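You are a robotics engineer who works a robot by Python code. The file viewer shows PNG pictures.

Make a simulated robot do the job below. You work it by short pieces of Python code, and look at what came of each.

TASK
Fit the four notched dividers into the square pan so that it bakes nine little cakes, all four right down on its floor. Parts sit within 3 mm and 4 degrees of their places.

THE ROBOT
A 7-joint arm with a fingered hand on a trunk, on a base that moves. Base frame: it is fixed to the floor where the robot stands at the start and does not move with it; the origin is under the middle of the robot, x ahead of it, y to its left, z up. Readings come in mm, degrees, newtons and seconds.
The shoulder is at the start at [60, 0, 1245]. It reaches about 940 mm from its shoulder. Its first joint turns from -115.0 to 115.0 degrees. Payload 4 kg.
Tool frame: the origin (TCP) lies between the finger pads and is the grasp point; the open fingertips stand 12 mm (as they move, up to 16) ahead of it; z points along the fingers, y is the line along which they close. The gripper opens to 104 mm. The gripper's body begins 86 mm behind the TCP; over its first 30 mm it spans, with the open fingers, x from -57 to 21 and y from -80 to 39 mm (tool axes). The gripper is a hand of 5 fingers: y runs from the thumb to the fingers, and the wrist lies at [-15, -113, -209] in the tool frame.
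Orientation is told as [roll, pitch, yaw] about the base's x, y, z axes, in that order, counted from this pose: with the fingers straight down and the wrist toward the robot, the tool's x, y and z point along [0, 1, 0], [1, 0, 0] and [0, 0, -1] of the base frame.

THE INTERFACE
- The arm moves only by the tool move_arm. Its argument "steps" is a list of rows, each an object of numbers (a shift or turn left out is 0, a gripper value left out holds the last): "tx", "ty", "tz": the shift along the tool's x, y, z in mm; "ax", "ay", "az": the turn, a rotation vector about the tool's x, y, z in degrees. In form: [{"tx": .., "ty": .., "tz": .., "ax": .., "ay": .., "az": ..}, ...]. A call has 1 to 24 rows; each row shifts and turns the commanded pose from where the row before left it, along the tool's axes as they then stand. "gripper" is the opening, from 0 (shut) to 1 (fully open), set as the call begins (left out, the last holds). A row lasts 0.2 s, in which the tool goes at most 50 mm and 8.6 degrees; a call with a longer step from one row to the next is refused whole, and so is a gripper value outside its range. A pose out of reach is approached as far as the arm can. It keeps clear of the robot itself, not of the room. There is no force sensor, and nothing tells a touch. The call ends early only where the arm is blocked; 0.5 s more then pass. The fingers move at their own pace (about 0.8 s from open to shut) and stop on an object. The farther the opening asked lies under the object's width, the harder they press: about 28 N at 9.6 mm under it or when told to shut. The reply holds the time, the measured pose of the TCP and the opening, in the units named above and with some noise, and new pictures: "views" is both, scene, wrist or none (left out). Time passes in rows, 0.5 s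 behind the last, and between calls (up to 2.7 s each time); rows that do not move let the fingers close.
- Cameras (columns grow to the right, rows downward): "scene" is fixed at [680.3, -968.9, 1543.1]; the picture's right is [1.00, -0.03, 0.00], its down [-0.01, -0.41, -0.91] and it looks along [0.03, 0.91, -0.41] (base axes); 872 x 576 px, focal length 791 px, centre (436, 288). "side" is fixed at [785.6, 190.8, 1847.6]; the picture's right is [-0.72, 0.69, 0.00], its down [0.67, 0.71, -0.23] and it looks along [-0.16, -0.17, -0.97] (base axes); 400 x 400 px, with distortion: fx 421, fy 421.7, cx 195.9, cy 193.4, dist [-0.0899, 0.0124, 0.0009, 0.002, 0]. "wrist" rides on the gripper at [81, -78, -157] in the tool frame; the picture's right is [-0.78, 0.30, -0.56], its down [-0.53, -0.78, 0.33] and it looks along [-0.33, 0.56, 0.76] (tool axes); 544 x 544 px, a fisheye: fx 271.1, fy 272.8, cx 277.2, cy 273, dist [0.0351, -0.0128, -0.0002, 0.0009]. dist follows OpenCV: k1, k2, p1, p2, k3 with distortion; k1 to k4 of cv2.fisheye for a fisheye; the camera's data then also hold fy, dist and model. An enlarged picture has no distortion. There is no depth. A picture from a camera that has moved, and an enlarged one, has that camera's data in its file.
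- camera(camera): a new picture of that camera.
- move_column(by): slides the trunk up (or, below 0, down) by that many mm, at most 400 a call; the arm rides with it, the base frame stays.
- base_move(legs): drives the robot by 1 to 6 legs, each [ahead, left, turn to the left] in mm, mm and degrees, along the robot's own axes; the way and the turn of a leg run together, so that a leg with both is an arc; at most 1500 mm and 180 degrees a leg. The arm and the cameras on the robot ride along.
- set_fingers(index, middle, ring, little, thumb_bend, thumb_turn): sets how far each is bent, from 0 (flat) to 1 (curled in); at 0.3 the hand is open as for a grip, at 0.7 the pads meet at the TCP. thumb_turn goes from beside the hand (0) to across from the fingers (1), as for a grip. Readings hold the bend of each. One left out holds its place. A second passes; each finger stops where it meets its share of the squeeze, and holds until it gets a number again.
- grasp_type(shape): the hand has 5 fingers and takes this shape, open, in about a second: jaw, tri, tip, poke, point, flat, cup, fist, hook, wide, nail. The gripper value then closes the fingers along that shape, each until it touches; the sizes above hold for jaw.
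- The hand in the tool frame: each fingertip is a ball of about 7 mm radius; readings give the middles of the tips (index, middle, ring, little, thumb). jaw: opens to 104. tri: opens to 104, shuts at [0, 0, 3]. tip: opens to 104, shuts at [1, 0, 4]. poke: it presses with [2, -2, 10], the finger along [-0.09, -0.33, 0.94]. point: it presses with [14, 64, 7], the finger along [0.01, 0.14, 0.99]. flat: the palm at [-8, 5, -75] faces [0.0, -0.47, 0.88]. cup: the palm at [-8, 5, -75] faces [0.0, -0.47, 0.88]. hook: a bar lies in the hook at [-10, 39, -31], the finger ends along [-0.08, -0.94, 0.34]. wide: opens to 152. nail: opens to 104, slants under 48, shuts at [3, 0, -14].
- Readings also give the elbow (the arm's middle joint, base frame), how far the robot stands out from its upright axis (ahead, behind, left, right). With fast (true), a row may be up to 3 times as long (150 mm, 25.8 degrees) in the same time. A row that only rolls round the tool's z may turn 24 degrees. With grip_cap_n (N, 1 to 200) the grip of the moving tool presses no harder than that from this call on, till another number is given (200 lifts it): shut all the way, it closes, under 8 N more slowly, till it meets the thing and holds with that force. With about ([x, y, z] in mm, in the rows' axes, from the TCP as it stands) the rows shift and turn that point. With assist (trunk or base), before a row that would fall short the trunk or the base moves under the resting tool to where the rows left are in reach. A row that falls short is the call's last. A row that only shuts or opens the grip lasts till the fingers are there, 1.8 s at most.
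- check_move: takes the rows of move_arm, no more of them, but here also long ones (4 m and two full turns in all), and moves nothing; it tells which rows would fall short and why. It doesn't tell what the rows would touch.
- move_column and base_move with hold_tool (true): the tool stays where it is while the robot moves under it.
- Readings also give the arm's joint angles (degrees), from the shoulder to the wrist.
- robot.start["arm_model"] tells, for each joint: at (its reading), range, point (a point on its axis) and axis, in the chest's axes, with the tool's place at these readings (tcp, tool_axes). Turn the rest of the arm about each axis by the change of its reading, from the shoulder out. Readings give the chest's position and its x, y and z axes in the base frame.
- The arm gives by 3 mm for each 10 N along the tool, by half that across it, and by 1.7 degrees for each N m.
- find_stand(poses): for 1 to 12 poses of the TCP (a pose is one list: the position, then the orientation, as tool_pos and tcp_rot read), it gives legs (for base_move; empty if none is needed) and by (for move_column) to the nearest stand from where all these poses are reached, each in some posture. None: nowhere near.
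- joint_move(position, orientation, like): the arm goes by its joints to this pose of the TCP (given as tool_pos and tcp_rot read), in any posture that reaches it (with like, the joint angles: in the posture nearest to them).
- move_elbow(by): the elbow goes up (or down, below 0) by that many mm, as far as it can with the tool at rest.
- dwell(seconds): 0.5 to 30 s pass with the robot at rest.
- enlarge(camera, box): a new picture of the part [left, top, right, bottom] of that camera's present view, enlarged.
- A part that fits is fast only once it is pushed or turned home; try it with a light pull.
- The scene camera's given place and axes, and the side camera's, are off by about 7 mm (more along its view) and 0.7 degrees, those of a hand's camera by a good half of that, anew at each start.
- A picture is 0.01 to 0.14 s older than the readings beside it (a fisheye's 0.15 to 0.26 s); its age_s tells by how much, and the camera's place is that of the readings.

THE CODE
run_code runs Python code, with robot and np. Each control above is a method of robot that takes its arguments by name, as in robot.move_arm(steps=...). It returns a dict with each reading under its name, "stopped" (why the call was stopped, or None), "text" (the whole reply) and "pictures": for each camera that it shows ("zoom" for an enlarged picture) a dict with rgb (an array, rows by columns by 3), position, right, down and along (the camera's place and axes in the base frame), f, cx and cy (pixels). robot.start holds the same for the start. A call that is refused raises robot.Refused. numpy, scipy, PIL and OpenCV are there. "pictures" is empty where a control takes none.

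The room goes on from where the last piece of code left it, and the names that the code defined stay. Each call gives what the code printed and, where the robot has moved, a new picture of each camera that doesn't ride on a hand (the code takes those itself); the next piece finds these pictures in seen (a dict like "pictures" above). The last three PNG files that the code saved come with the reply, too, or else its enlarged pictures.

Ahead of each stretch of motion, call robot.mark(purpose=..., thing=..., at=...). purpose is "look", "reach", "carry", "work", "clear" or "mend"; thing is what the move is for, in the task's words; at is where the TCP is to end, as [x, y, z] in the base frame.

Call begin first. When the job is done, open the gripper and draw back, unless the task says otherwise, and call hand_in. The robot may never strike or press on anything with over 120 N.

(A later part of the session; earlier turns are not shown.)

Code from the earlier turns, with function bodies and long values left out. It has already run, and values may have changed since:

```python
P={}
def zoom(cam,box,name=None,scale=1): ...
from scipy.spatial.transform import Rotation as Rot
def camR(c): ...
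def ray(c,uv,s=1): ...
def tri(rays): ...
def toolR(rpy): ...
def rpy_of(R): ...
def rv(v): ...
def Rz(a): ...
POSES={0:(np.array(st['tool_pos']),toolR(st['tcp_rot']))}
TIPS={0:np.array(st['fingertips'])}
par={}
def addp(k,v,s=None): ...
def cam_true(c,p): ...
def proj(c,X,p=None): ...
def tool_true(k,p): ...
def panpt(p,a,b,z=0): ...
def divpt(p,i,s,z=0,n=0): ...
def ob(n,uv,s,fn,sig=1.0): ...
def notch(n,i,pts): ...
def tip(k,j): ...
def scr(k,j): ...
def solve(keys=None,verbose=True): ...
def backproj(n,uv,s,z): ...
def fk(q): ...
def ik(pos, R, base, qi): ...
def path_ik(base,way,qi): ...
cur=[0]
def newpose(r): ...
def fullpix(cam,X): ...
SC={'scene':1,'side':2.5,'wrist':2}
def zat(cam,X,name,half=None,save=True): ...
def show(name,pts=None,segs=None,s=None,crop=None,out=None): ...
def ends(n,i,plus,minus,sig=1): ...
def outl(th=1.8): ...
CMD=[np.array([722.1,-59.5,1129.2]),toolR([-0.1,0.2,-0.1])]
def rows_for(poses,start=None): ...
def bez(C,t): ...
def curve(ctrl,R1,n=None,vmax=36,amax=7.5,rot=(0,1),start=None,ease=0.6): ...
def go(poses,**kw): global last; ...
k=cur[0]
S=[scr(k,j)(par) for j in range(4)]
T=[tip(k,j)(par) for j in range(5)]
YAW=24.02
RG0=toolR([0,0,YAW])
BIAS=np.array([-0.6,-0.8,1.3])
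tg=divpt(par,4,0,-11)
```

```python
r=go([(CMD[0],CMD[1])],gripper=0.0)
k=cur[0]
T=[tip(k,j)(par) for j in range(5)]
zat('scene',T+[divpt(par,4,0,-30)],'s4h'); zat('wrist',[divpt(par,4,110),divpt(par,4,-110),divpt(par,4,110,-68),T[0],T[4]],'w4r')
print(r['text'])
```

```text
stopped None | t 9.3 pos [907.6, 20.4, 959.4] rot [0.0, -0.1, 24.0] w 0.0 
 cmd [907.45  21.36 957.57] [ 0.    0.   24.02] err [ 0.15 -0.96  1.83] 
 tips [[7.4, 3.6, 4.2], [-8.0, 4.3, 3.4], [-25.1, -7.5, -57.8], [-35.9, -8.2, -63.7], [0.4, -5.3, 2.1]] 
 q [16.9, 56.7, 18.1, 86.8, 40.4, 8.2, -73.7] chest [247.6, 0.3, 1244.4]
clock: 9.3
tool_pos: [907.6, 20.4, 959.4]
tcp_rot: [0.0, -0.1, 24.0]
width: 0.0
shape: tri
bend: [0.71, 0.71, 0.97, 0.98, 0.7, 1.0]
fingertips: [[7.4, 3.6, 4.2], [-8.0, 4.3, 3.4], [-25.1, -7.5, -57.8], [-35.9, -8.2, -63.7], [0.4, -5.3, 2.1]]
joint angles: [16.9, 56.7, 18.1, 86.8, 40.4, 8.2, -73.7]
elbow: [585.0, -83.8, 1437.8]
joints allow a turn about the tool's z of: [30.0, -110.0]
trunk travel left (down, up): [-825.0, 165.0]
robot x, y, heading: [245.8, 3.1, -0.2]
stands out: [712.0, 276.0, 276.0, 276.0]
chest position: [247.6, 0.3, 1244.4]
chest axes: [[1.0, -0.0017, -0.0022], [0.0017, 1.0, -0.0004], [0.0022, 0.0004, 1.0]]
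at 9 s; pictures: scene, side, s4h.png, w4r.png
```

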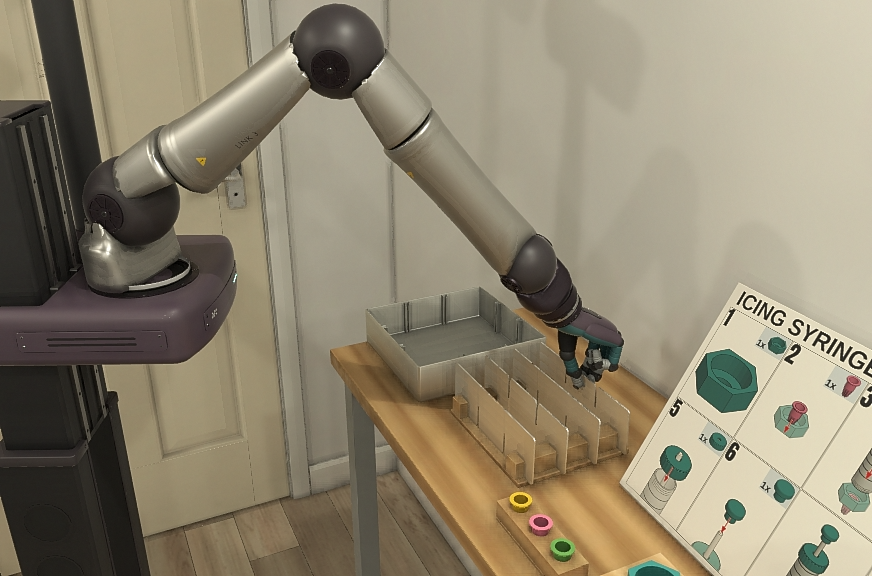

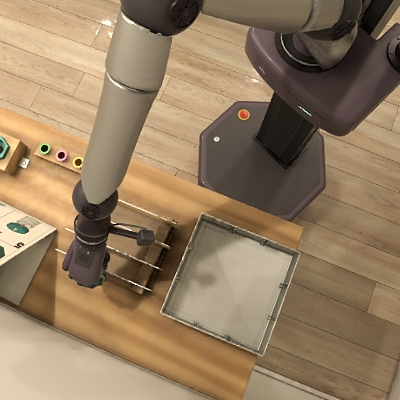

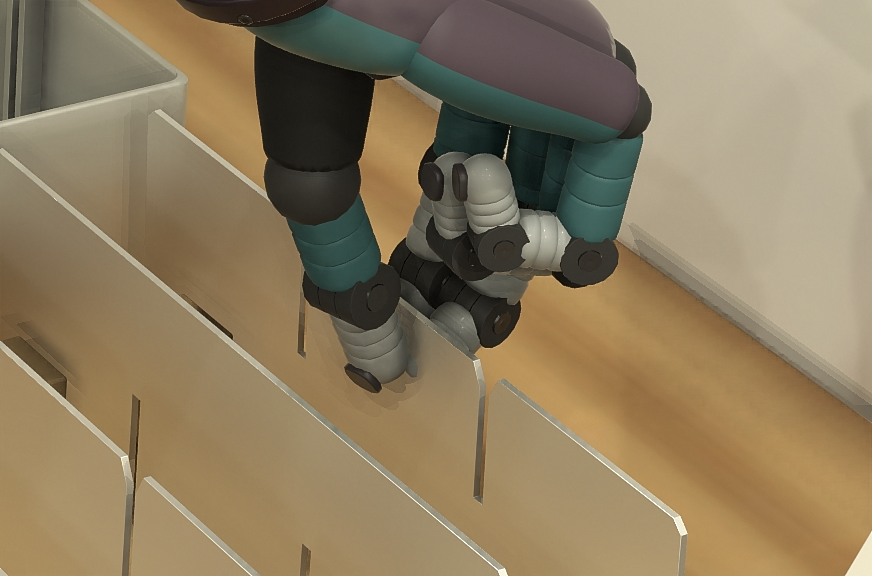

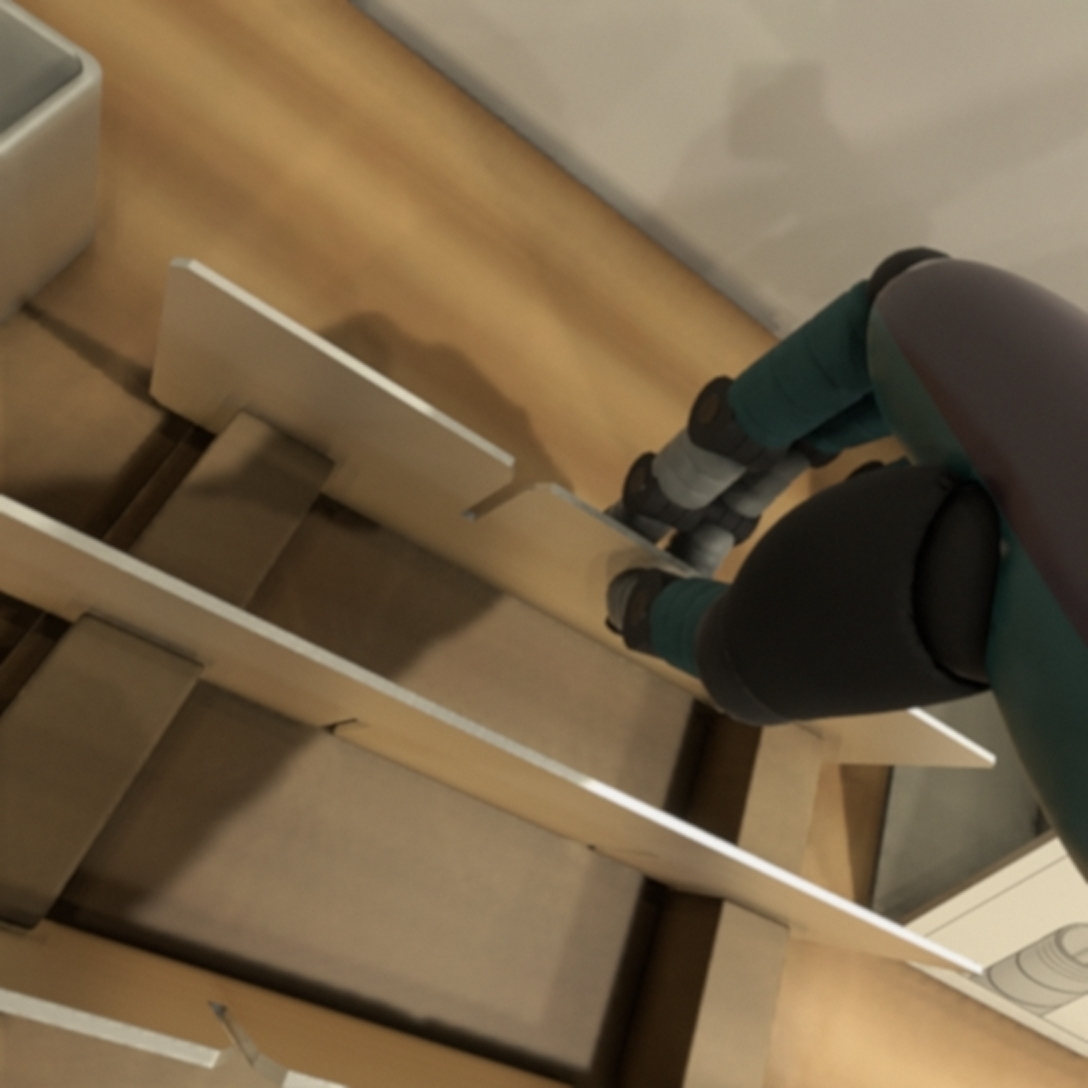

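```python
robot.mark(purpose='carry',thing='first divider with its notches up',at=[float(x) for x in panpt(par,37.35,0,-2)])
r=go(curve([CMD[0]+[0,0,84]],RG0,vmax=20))
k=cur[0]
t,R=tool_true(k,par)
D=[t+R@np.array([s,0,z]) for s in(111,-111) for z in(-11,58)]
zat('scene',D,'s5a'); zat('side',D,'d5a'); zat('wrist',D,'w5a')
```

```text
stopped None | t 11.0 pos [904.8, 20.0, 1043.6] rot [0.0, -0.1, 24.0] w 0.0 
 cmd [ 907.45   21.36 1041.57] [ 0.    0.   24.02] err [-2.65 -1.36  2.03] 
 tips [[8.8, 4.6, 3.7], [-8.7, 4.2, 4.0], [-24.9, -4.4, -65.1], [-36.7, -5.1, -69.5], [-0.4, -6.8, 2.6]] 
 q [10.0, 45.0, 7.9, 88.4, 41.6, 18.4, -66.6] chest [246.8, -0.3, 1244.6]
at 11 s; pictures: scene, side, s5a.png, d5a.png, w5a.png
```

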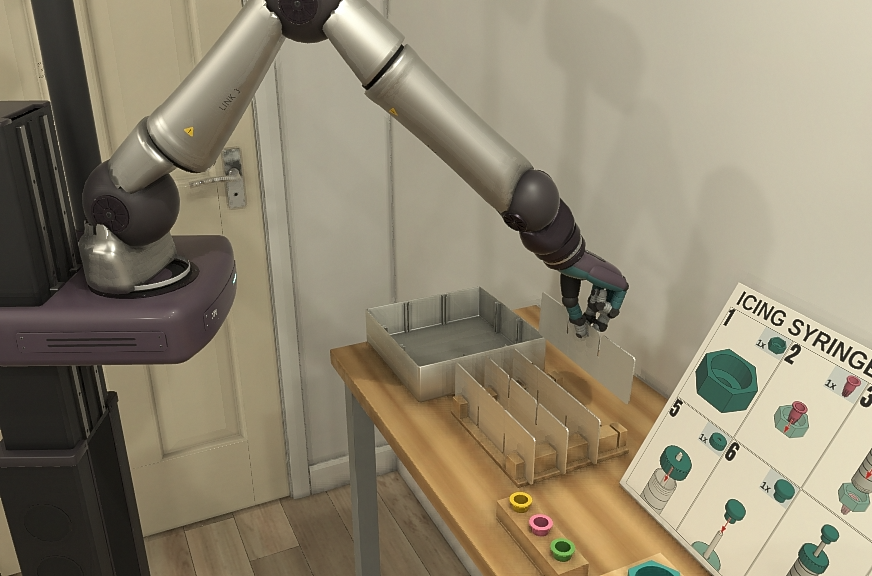

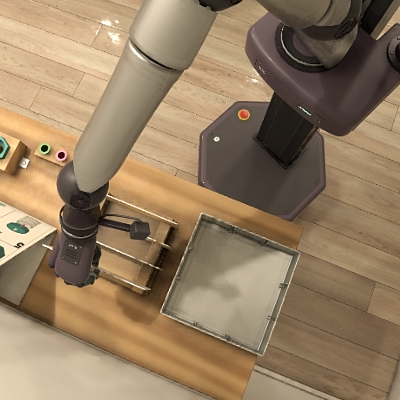

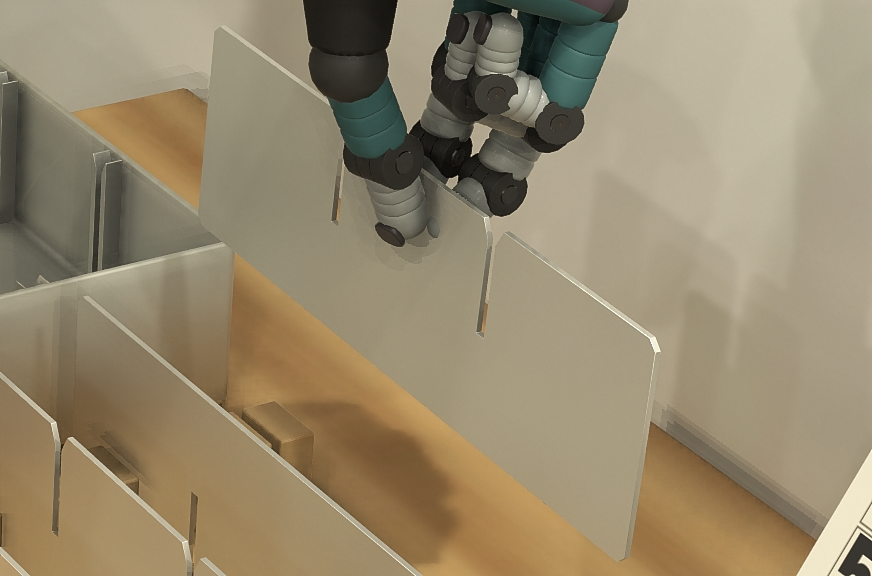

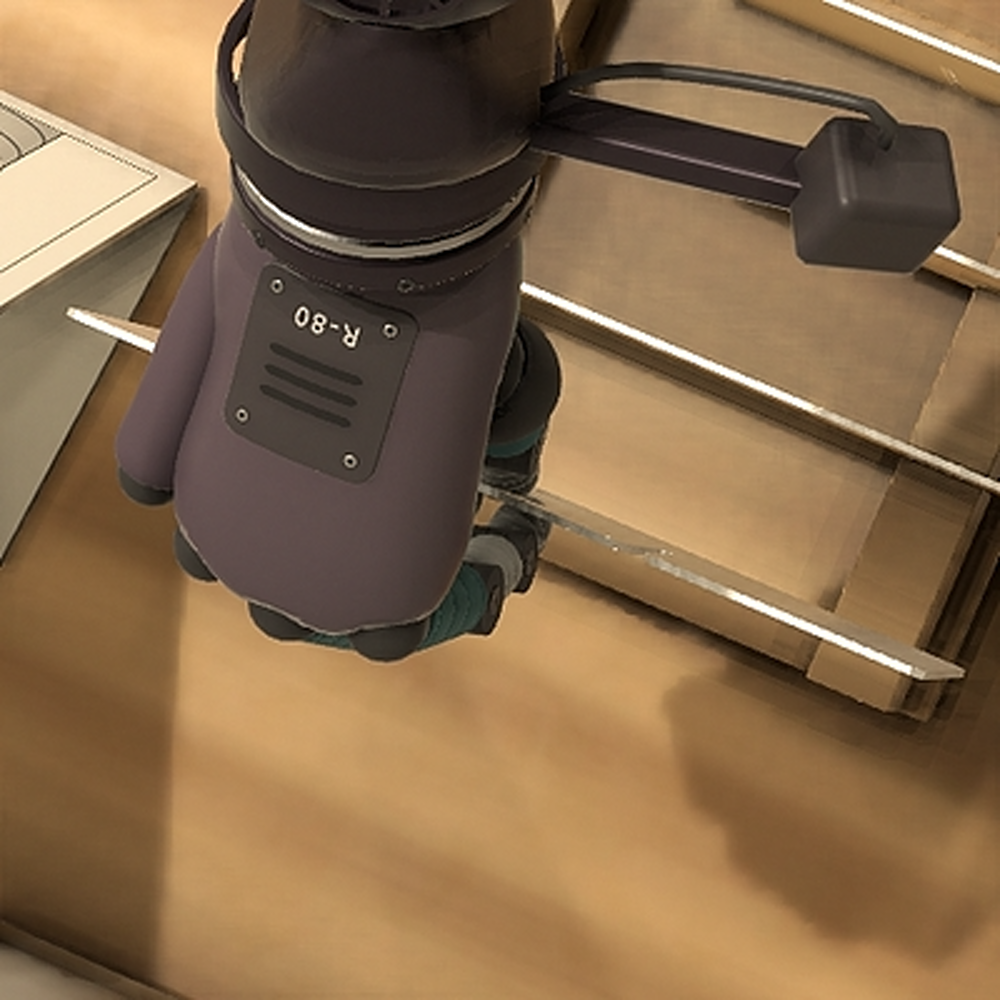

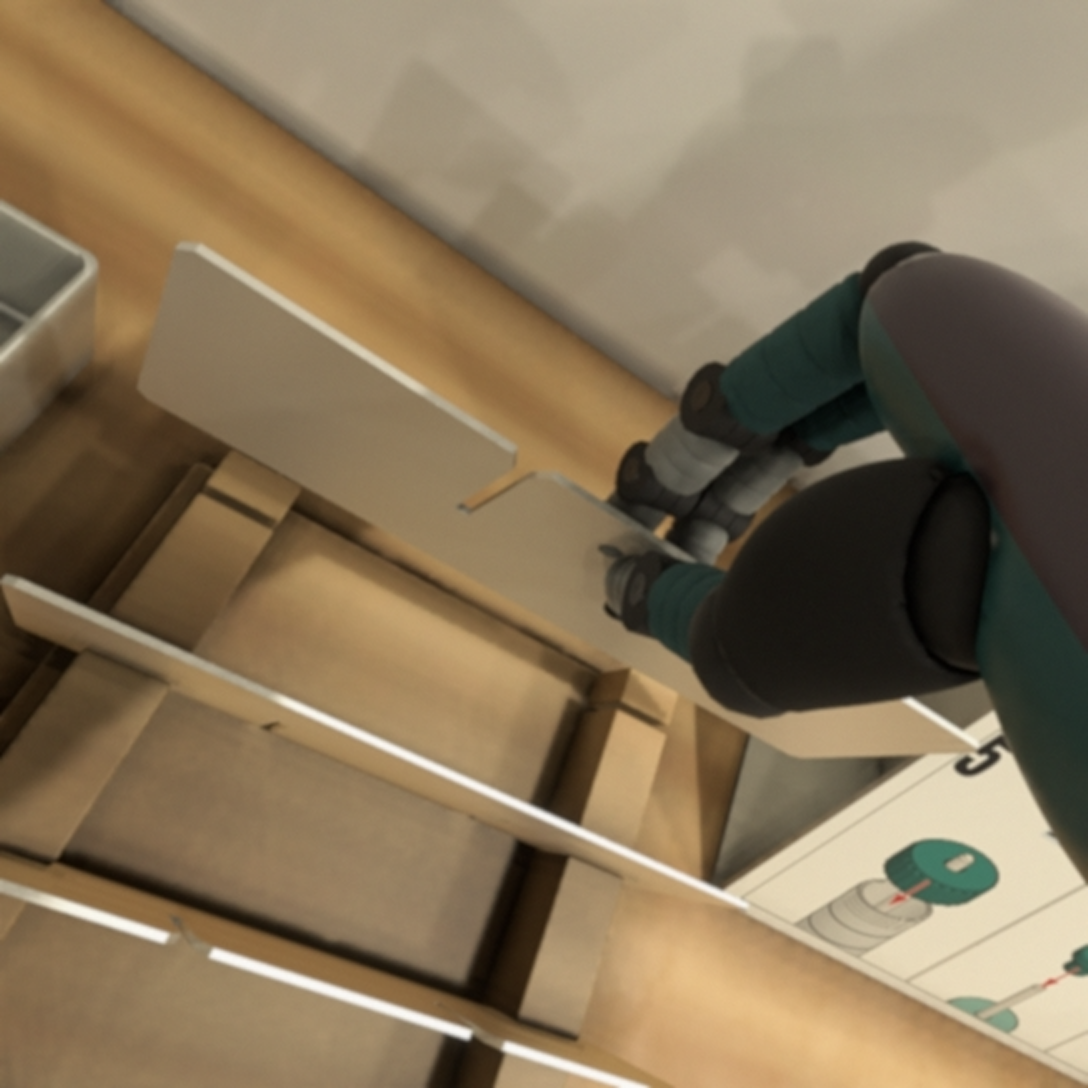

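```python
MT=np.array([[0,1,0],[1,0,0],[0,0,-1.]])  # divider (n,s,z) -> tool
def held_pose(p,key,k):
    t,R=tool_true(k,p); h=p[key]; return t+R@h[:3], R@rv(h[3:])@MT
def heldpt(key,k,s,z,n=0):
    def f(p):
        o,R=held_pose(p,key,k); ss=s(p) if callable(s) else s; zz=z(p) if callable(z) else z
        return o+R@np.array([n,ss,zz])
    return f
TH=1.25
FE={'t+':(lambda p:p['L'][0]/2-p['c'][0],0),'t-':(lambda p:-p['L'][0]/2+p['c'][0],0),
    'c+':(lambda p:p['L'][0]/2,lambda p:-p['c'][0]),'c-':(lambda p:-p['L'][0]/2,lambda p:-p['c'][0]),
    'b+':(lambda p:p['L'][0]/2,lambda p:-p['H'][0]),'b-':(lambda p:-p['L'][0]/2,lambda p:-p['H'][0]),
    'B+':(lambda p:p['L'][0]/2-p['c'][0],lambda p:-p['H'][0]-p['c'][0]),'B-':(lambda p:-p['L'][0]/2+p['c'][0],lambda p:-p['H'][0]-p['c'][0]),
    'n1':(lambda p:p['g'][0]+p['m'][0],0),'n2':(lambda p:p['g'][0]-p['m'][0],0),'n3':(lambda p:-p['g'][0]+p['m'][0],0),'n4':(lambda p:-p['g'][0]-p['m'][0],0)}
def hob(n,key,feats):
    cam=P[n]['cam']
    for f,uv in feats.items():
        off={'<':-TH,'>':TH}.get(f[2:3],0)
        ob(n,uv,SC[cam],heldpt(key,P[n]['pose'],*FE[f[:2]],off),{'scene':1.5,'side':.8,'wrist':1}[cam]*(1.5 if f[0] in 'bB' else 1))
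addp('h5',[0,0,-11,0,0,0],[20,20,20,20,20,20])
hob('s5a','h5',{'t+':(224,27),'n3':(486,217),'n4':(509,233),'t-':(652,337),'c-':(658,350),'b-':(626,557),'b+<':(198,224)})
hob('d5a','h5',{'t-':(74,314),'t+':(912,670),'b+':(963,674)})
hob('w5a','h5',{'t+':(197,246),'n1':(514,452),'n2':(553,476),'t-':(974,744),'b+<':(138,386)})
for j,uv in enumerate([(277,286),(242,414),(350,461),(390,330)]): ob('d5a',uv,2.5,scr(5,j),.6)
ends('w5a',3,(16,581),(745,905)); notch('w5a',2,[(168,938),(211,954),(470,1034),(504,1046)])
ends('w4r',3,None,(980,970)); notch('w4r',2,[(216,1059),None,None,None])
s=solve(verbose=False); outl()
for k in('h5','pose5','pan','panS','H','L','wrist','d2','d3','d1'): print(k,par[k])
def outline(fn,up=True):
    L=par['L'][0]/2;c=par['c'][0];H=par['H'][0]+c;g=par['g'][0];m=par['m'][0]
    pl=[(-L+c,0),(L-c,0),(L,-c),(L,-H+c),(L-c,-H),(-L+c,-H),(-L,-H+c),(-L,-c),(-L+c,0)]
    return [(fn(*a),fn(*b)) for a,b in zip(pl[:-1],pl[1:])]
sg=outline(lambda s,z:heldpt('h5',5,s,z,-TH)(par))
show('s5a',segs=sg); show('w5a',segs=sg)
```

```text
s5a [198. 224.] [ 0.59 -6.88]
h5 [ 1.05 -0.54 -9.34  1.25  1.43 -0.11]
pose5 [ 0.8  -0.04 -0.31 -0.12 -0.01  0.03]
pan [726.85 224.78  24.06 953.97]
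panS [112.87]
H [68.98]
L [221.74]
wrist [-0.78  2.99  6.54  0.14  0.39 -0.09]
d2 [816.03 -19.56  23.99]
d3 [861.49   1.09  24.04]
d1 [770.29 -39.59  24.05]
at 11 s; pictures: s5a.png, w5a.png
```

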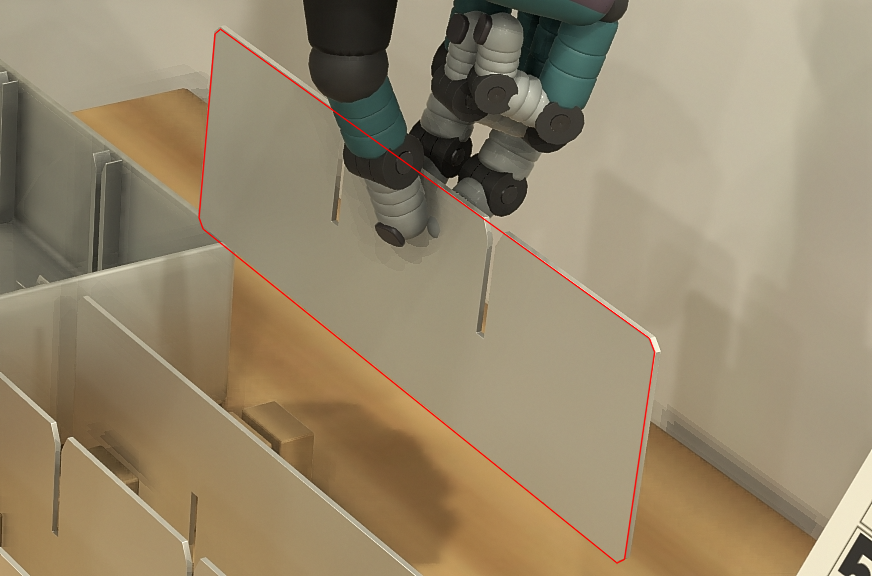

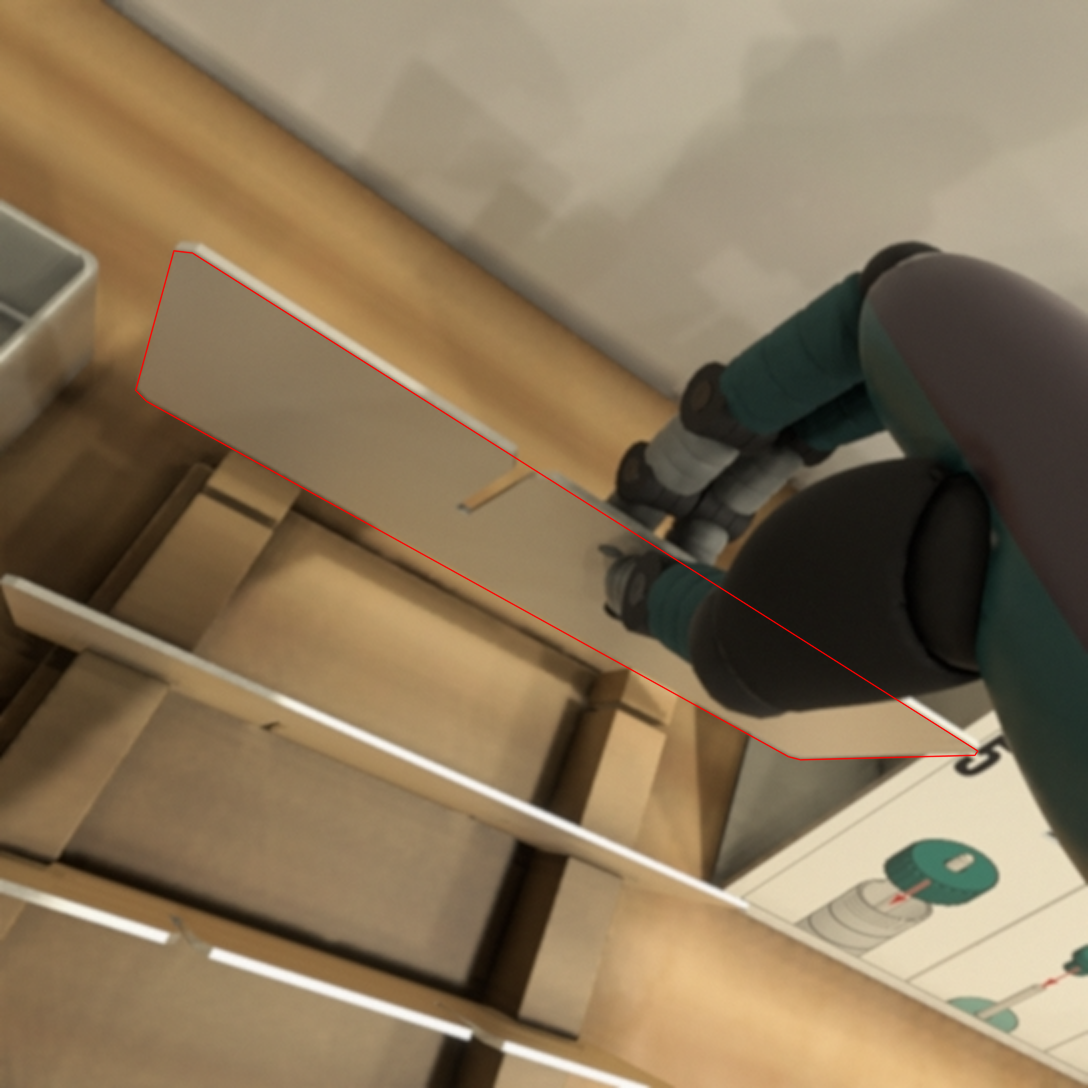

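```python
def panmodel():
    S=par['panS'][0]; g=par['g'][0]; sg=[]
    c=[(-S,-S),(-S,S),(S,S),(S,-S),(-S,-S)]
    sg+=[(panpt(par,*a),panpt(par,*b)) for a,b in zip(c[:-1],c[1:])]
    for a in(-g,g):
        for e in(-1,1):
            sg+=[(panpt(par,a,e*(S-1),0),panpt(par,a,e*(S-9),0)),(panpt(par,a,e*(S-9),0),panpt(par,a,e*(S-9),-60))]
            sg+=[(panpt(par,e*(S-1),a,0),panpt(par,e*(S-9),a,0)),(panpt(par,e*(S-9),a,0),panpt(par,e*(S-9),a,-60))]
    return sg
show('s1',segs=panmodel(),s=1.5); show('d_pan',segs=panmodel(),s=3); show('s2',segs=panmodel(),s=1.5)
```

```text
at 11 s; pictures: s1.png, d_pan.png, s2.png
```

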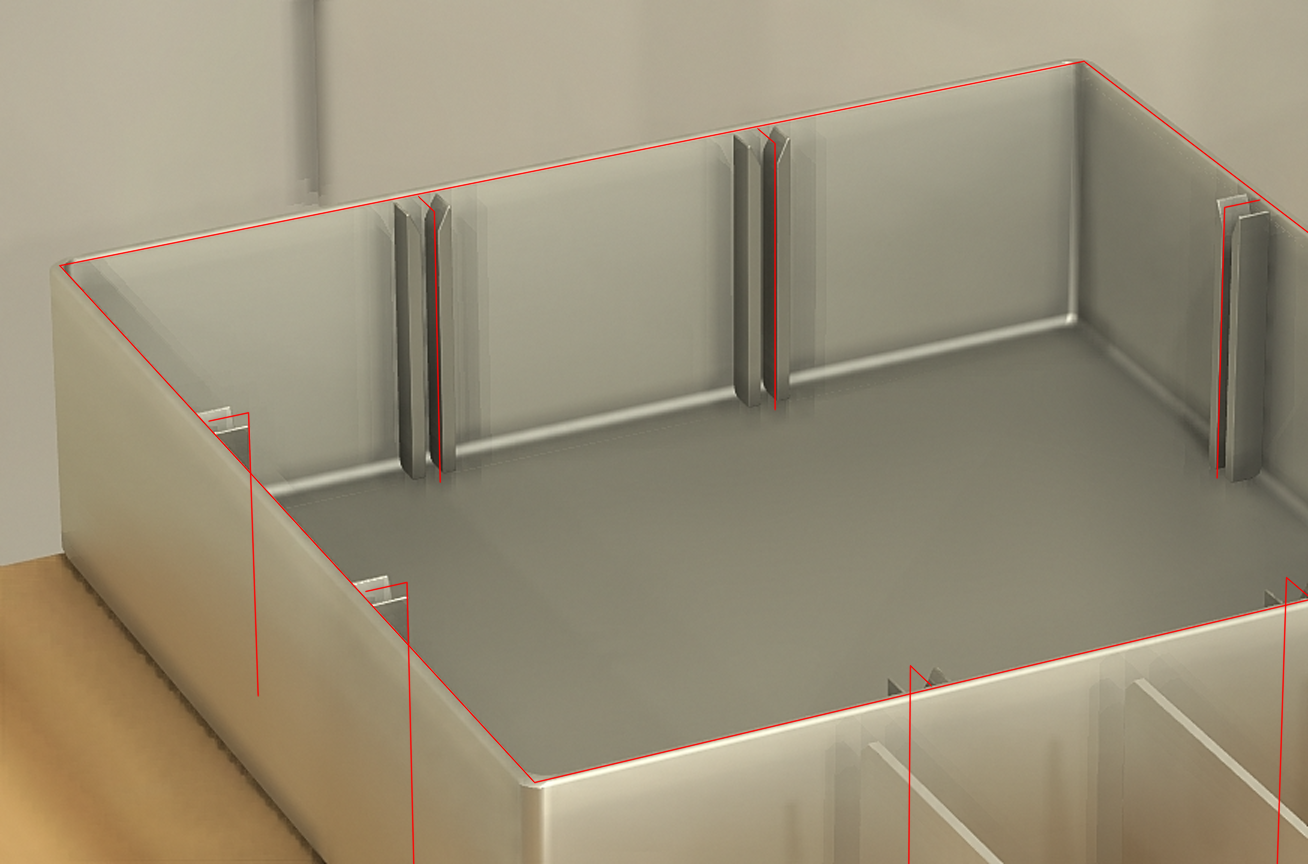

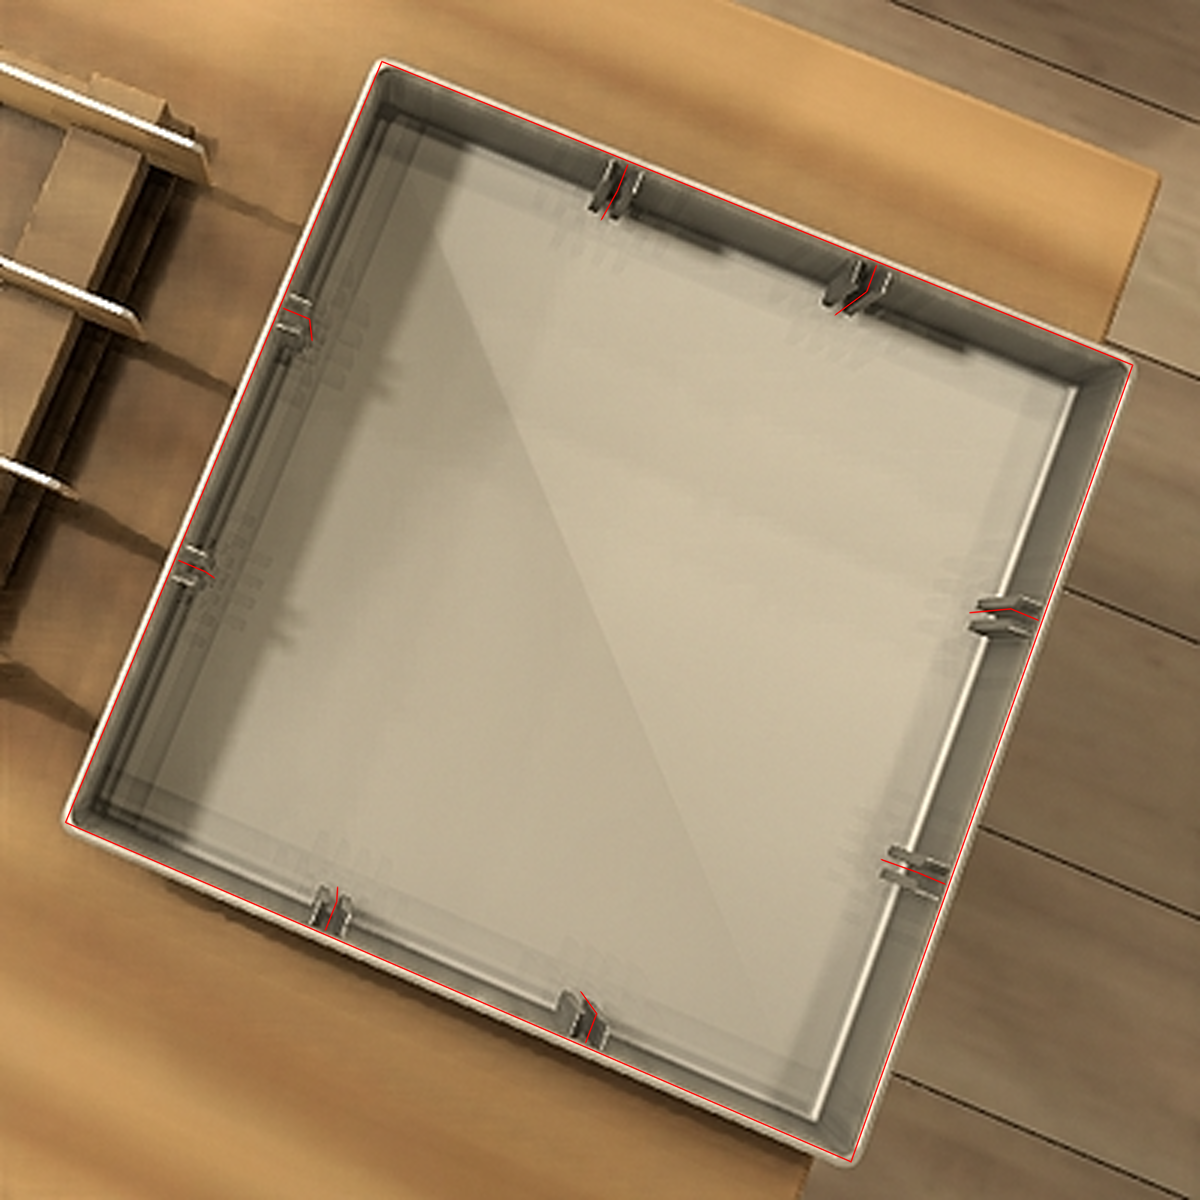

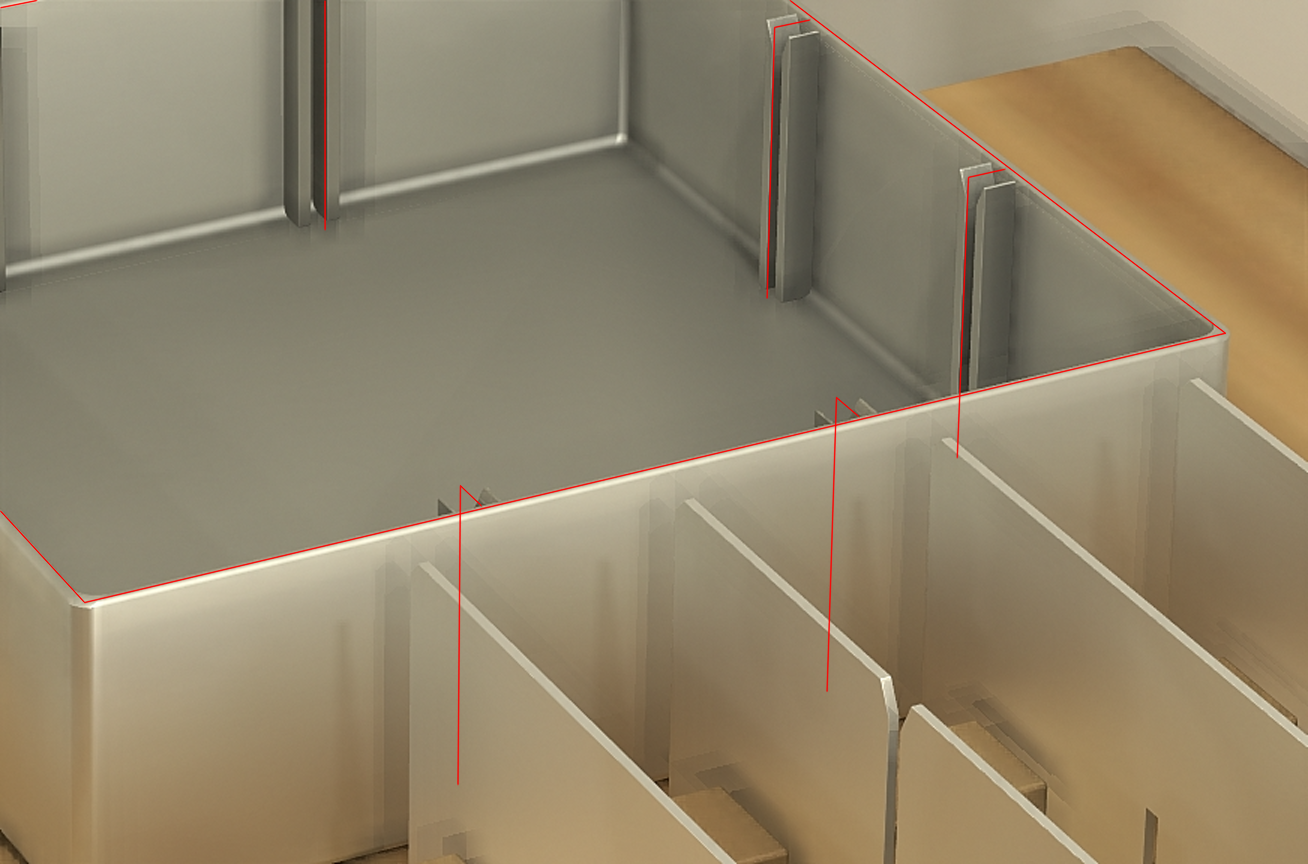

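```python
addp('rw',5); addp('rf',106); addp('rz',-1); addp('rb',112.5); addp('gp',37.5)
def rib(wall,sg,side,front=True,pk='pan'):
    def f(p):
        d=p['rf' if front else 'rb'][0]; l=sg*p['gp'][0]+side*p['rw'][0]; e=1 if wall[0]=='+' else -1
        q=dict(p,pan=p[pk])
        return panpt(q,e*d,l,p['rz'][0]) if wall[1]=='a' else panpt(q,l,e*d,p['rz'][0])
    return f
for n,uv,a in [('s1',(407,213),('+b',-1,-1)),('s1',(451,207),('+b',-1,1)),('s1',(395,203),('+b',-1,-1,False)),('s1',(437,194),('+b',-1,1,False)),
 ('s1',(747,146),('+b',1,-1)),('s1',(790,137),('+b',1,1)),('s1',(735,135),('+b',1,-1,False)),('s1',(777,126),('+b',1,1,False)),
 ('s1',(229,407),('-a',1,1)),('s1',(247,426),('-a',1,-1)),('s1',(387,576),('-a',-1,1)),('s1',(406,597),('-a',-1,-1)),
 ('s2',(767,19),('+a',1,1)),('s2',(790,37),('+a',1,-1)),('s2',(796,15),('+a',1,1,False)),('s2',(817,31),('+a',1,-1,False)),
 ('s2',(960,169),('+a',-1,1)),('s2',(985,188),('+a',-1,-1)),('s2',(990,163),('+a',-1,1,False)),('s2',(1015,182),('+a',-1,-1,False)),
 ('s2',(438,499),('-b',-1,-1)),('s2',(485,488),('-b',-1,1)),('s2',(815,411),('-b',1,-1)),('s2',(861,399),('-b',1,1))]:
    ob(n,uv,1.5,rib(*a),1.2)
s=solve(verbose=False); outl()
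for k in('h5','pan','panS','rw','rf','rz','rb','gp','g','L','panH'): print(k,par[k])
def tool_for(key,center,yaw):
    # tool pose that puts the held divider upright with its top middle at center
    h=par[key]; Rd=Rz(yaw); R=Rd@MT.T@rv(h[3:]).T
    return np.array(center)-R@h[:3],R
HT=par['H'][0]+par['c'][0]
tp,Rp=tool_for('h5',panpt(par,par['gp'][0],0,HT+9),par['pan'][2]); print(tp,rpy_of(Rp),CMD[0])
```

```text
d_rack [294.9 345.3] [-1.52  0.42]
s5a [198. 224.] [ 0.49 -6.93]
w5a [486.75 371.75] [1.84 0.88]
h5 [ 1.05 -0.53 -9.32  1.22  1.4  -0.12]
pan [726.61 224.73  24.04 953.81]
panS [112.87]
rw [4.61]
rf [105.45]
rz [-0.71]
rb [111.77]
gp [37.44]
g [37.41]
L [221.65]
panH [62.13]
[ 761.98  239.1  1025.31] [-1.4  -1.23 23.94] [ 907.45   21.36 1041.57]
at 11 s; pictures: none, as the robot has not moved
```

```python
BIAS=np.array([-1.0,-1.1,1.9])
tg=tp-BIAS
robot.mark(purpose='carry',thing='first divider with its notches up',at=[float(x) for x in tp-[0,0,69]])
r=go(curve([CMD[0]+[-35,78,10],np.array([tg[0],tg[1],1055]),tg],Rp,vmax=34))
def shots(tag,key):
    k=cur[0]
    D=[heldpt(key,k,s,z)(par) for s in(111,-111) for z in(0,-85)]
    zat('scene',D,'s'+tag); zat('side',D,'d'+tag); zat('wrist',D,'w'+tag)
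    for n in('s','d','w'):
        n+=tag; print(n,{f:tuple(int(x) for x in ((proj(P[n],heldpt(key,k,*FE[f])(par))[0]+.5)*SC[P[n]['cam']]-.5).round()) for f in FE})
shots('6a','h5')
```

```text
stopped None | t 13.7 pos [761.9, 239.0, 1026.3] rot [-1.3, -1.3, 23.8] w 0.0 
 cmd [ 762.98  240.2  1023.41] [-1.4  -1.23 23.94] err [-1.08 -1.2   2.89] 
 tips [[8.8, 4.6, 3.7], [-8.7, 4.2, 4.0], [-24.9, -4.4, -65.1], [-36.7, -5.1, -69.5], [-0.4, -6.8, 2.6]] 
 q [-20.7, 36.2, 8.1, 111.3, 50.1, -8.9, -50.9] chest [247.6, 2.5, 1244.0]
s6a {'t+': (271, 29), 't-': (600, 278), 'c+': (267, 34), 'c-': (605, 291), 'b+': (267, 219), 'b-': (598, 498), 'B+': (271, 229), 'B-': (593, 502), 'n1': (362, 98), 'n2': (376, 108), 'n3': (475, 183), 'n4': (490, 195)}
d6a {'t+': (936, 679), 't-': (62, 307), 'c+': (945, 683), 'c-': (52, 303), 'b+': (893, 665), 'b-': (67, 313), 'B+': (880, 659), 'B-': (77, 318), 'n1': (665, 564), 'n2': (625, 547), 'n3': (362, 435), 'n4': (323, 418)}
w6a {'t+': (225, 249), 't-': (997, 744), 'c+': (207, 247), 'c-': (994, 748), 'b+': (166, 386), 'b-': (820, 754), 'B+': (177, 397), 'B-': (808, 751), 'n1': (539, 450), 'n2': (578, 475), 'n3': (800, 617), 'n4': (828, 636)}
at 14 s; pictures: scene, side, s6a.png, d6a.png, w6a.png
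```

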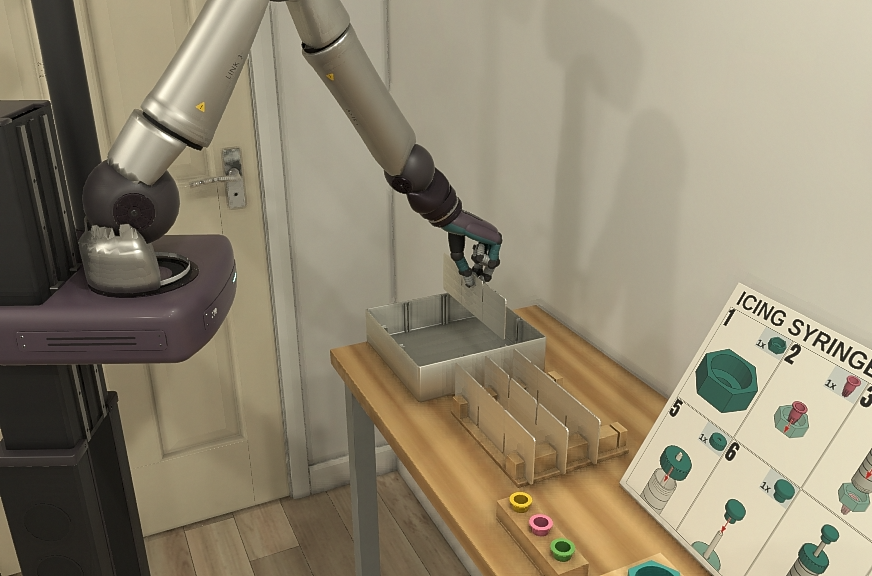

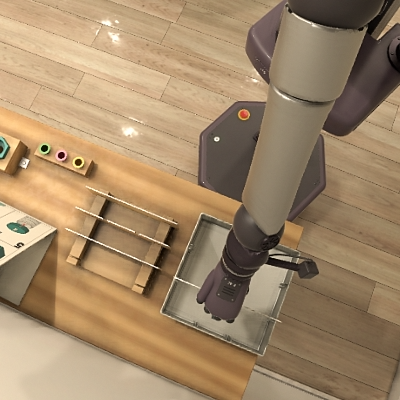

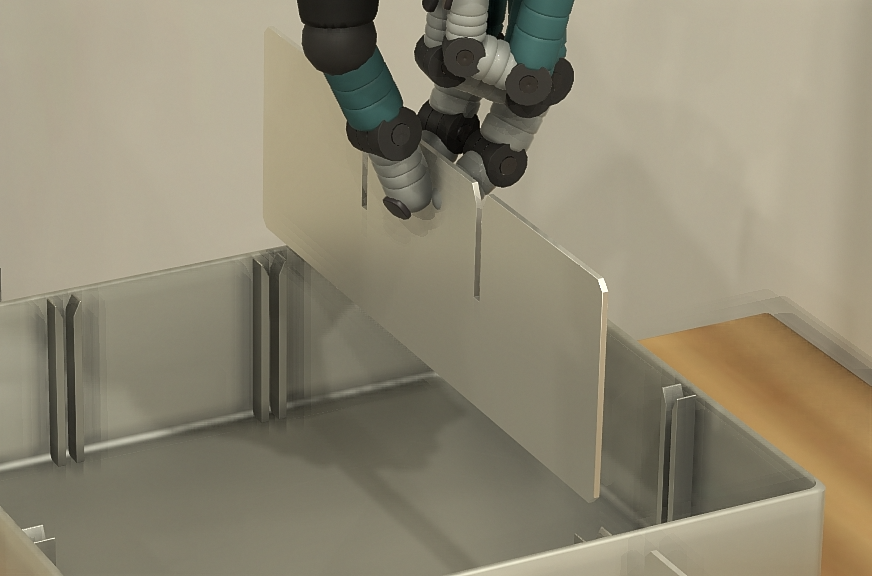

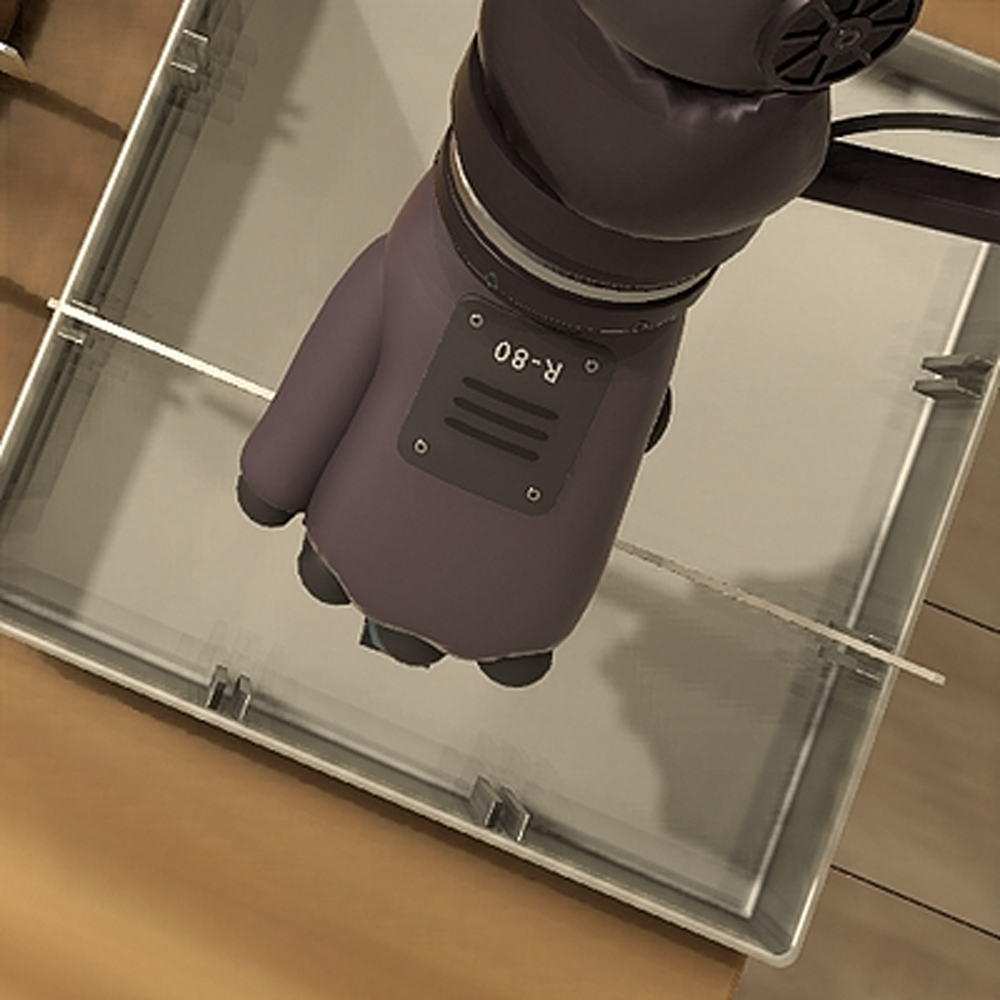

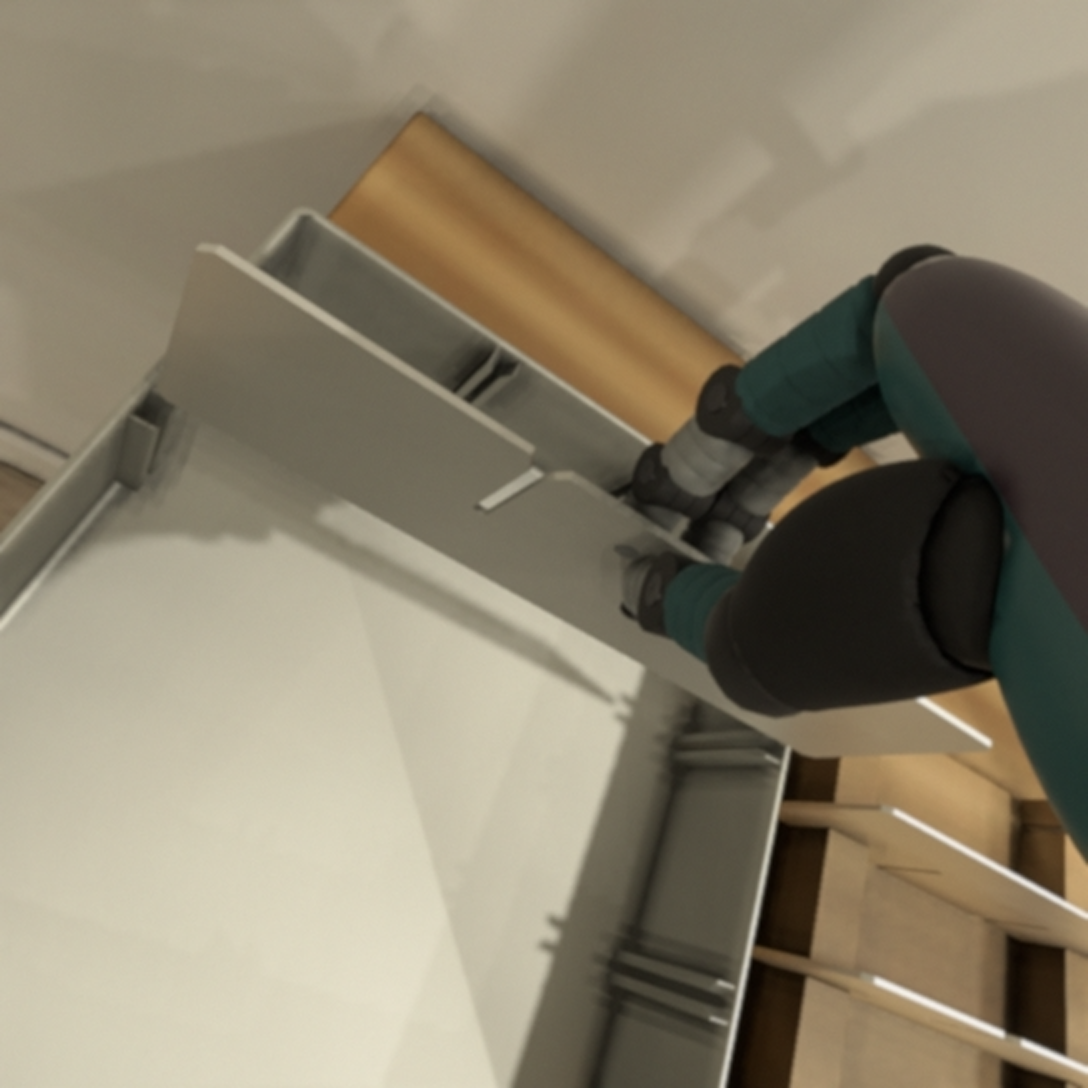

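```python
for n,c in P.items():
    if c['cam']=='wrist':
        t,R=POSES[c['pose']]
        print(n,c['pose'],R.T@(c['position']-t),np.degrees(Rot.from_matrix((camR(c)@R)@(camR(P['w0'])@POSES[0][1]).T).as_rotvec()))
```

```text
w0 0 [  81.8   -77.65 -156.63] [0. 0. 0.]
w_pan 0 [  81.8   -77.65 -156.63] [0. 0. 0.]
w_rack 0 [  81.8   -77.65 -156.63] [0. 0. 0.]
w_f 0 [  81.8   -77.65 -156.63] [0. 0. 0.]
w_t 0 [  81.8   -77.65 -156.63] [0. 0. 0.]
w1r 1 [  81.29  -77.3  -158.57] [ 0.07  0.   -0.06]
w2r 2 [  80.47  -77.19 -157.13] [ 0.15  0.05 -0.08]
w4r 4 [  80.98  -76.64 -156.23] [ 0.12 -0.03  0.04]
w5a 5 [  81.17  -76.56 -156.03] [ 0.11  0.08 -0.05]
w6a 6 [  82.    -77.41 -155.3 ] [ 0.07  0.14 -0.02]
at 14 s; pictures: none, as the robot has not moved
```

```python
READ={k:(v[0].copy(),v[1].copy()) for k,v in POSES.items()}
CAMP={}
for n,c in P.items():
    if c['cam']=='wrist': CAMP[c['pose']]=(np.array(c['position']),camR(c))
WT=np.mean([READ[k][1].T@(CAMP[k][0]-READ[k][0]) for k in CAMP],0)
WR=Rot.from_matrix([CAMP[k][1]@READ[k][1] for k in CAMP]).mean().as_matrix()
def camtool(k):
    R=CAMP[k][1].T@WR; return CAMP[k][0]-R@WT,R
def fuse(k):
    a,A=READ[k]; b,B=camtool(k); POSES[k]=((a+b)/2,Rot.from_matrix([A,B]).mean().as_matrix())
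for k in CAMP: fuse(k)
def cam_true(c,p):
    e=p[c['cam']]
    if c['cam']=='wrist':
        t,Rt=tool_true(c['pose'],p); R=WR@Rt.T; o=t+Rt@WT
    else:
        if '_R' not in c: c['_R']=camR(c)
        R=c['_R']; o=np.array(c['position'],float)
    return o+R.T@e[:3],rv(e[3:]).T@R
def newpose(r):
    k=max(POSES)+1; cur[0]=k
    READ[k]=(np.array(r['tool_pos']),toolR(r['tcp_rot'])); TIPS[k]=np.array(r['fingertips'])
    c=robot.camera(camera='wrist')['pictures']['wrist']; CAMP[k]=(np.array(c['position']),camR(c)); fuse(k)
    addp('pose%d'%k,np.zeros(6),[.6,.6,.6,.1,.1,.1]); return k
addp('h6',par['h5'].copy(),[20,20,20,20,20,20])
hob('s6a','h6',{'t+':(270,27),'n3':(474,182),'n4':(490,194),'t-':(601,278),'c-':(605,291),'b-':(597,496)})
hob('d6a','h6',{'t-':(60,306),'t+':(935,678),'c+':(944,682),'c-':(49,301)})
hob('w6a','h6',{'t+':(218,248),'n1':(533,449),'n2':(571,474),'t-':(989,742),'c+':(200,246),'b-<':(812,757)})
for j,uv in enumerate([(476,320),(420,446),(533,494),(591,366)]): ob('d6a',uv,2.5,scr(6,j),.6)
ends('w6a',3,(893,812),None); ends('w6a',2,(875,979),None); notch('w6a',2,[(1003,1034),(1023,1042),None,None])
ob('w6a',(302,210),2,lambda p:panpt(p,p['panS'][0],p['panS'][0]),2)
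ob('w6a',(127,414),2,rib('+b',1,-1,False),1.5); ob('w6a',(157,428),2,rib('+b',1,-1),1.5)
ob('w6a',(716,983),2,rib('-b',-1,1),1.5); ob('w6a',(710,1018),2,rib('-b',-1,-1),1.5); ob('w6a',(765,757),2,rib('-b',1,-1),1.5)
s=solve(verbose=False); outl()
for k in('h5','h6','pan','wrist'): print(k,par[k])
for k in CAMP: print(k,tool_true(k,par)[0]-READ[k][0],tool_true(k,par)[0]-camtool(k)[0],par['pose%d'%k][3:])
def inpan(X,pk='pan'):
    q=par[pk]; return Rz(q[2]).T@(X-np.array([q[0],q[1],q[3]]))
def report(key,k,pk='pan'):
    for f in('t+','t-','b+','b-'): print(f,inpan(heldpt(key,k,*FE[f])(par),pk))
report('h6',6)
```

```text
w2r [112.25 236.75] [1.89 0.98]
s5a [198. 224.] [ 0.49 -7.22]
h5 [  1.13  -0.97 -10.03   1.26   1.26  -0.18]
h6 [ 1.25 -0.77 -9.99  1.31  1.68 -0.14]
pan [726.12 226.38  24.06 952.74]
wrist [-0.97  3.34  5.9   0.24  0.47 -0.13]
0 [-1.05  0.93  0.4 ] [-0.83  0.4   0.28] [ 0.13 -0.   -0.03]
1 [-0.41 -0.28  0.76] [-0.31 -0.23 -1.22] [ 0.13 -0.   -0.01]
2 [ 0.35  0.76 -0.2 ] [ 0.24  1.65 -0.61] [-0.09 -0.1  -0.01]
4 [-0.65 -0.43 -0.07] [-1.31 -0.1   0.21] [0.01 0.   0.03]
5 [ 1.01  0.24 -0.94] [ 0.57  0.09 -0.24] [ 0.03 -0.08  0.01]
6 [-0.1  -0.26  0.04] [ 0.57 -1.01  1.6 ] [-0.21  0.02 -0.01]
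t+ [ 36.88 106.44  83.98]
t- [  36.44 -109.95   83.11]
b+ [ 36.72 109.52  14.94]
b- [  36.27 -112.48   14.05]
at 14 s; pictures: none, as the robot has not moved
```

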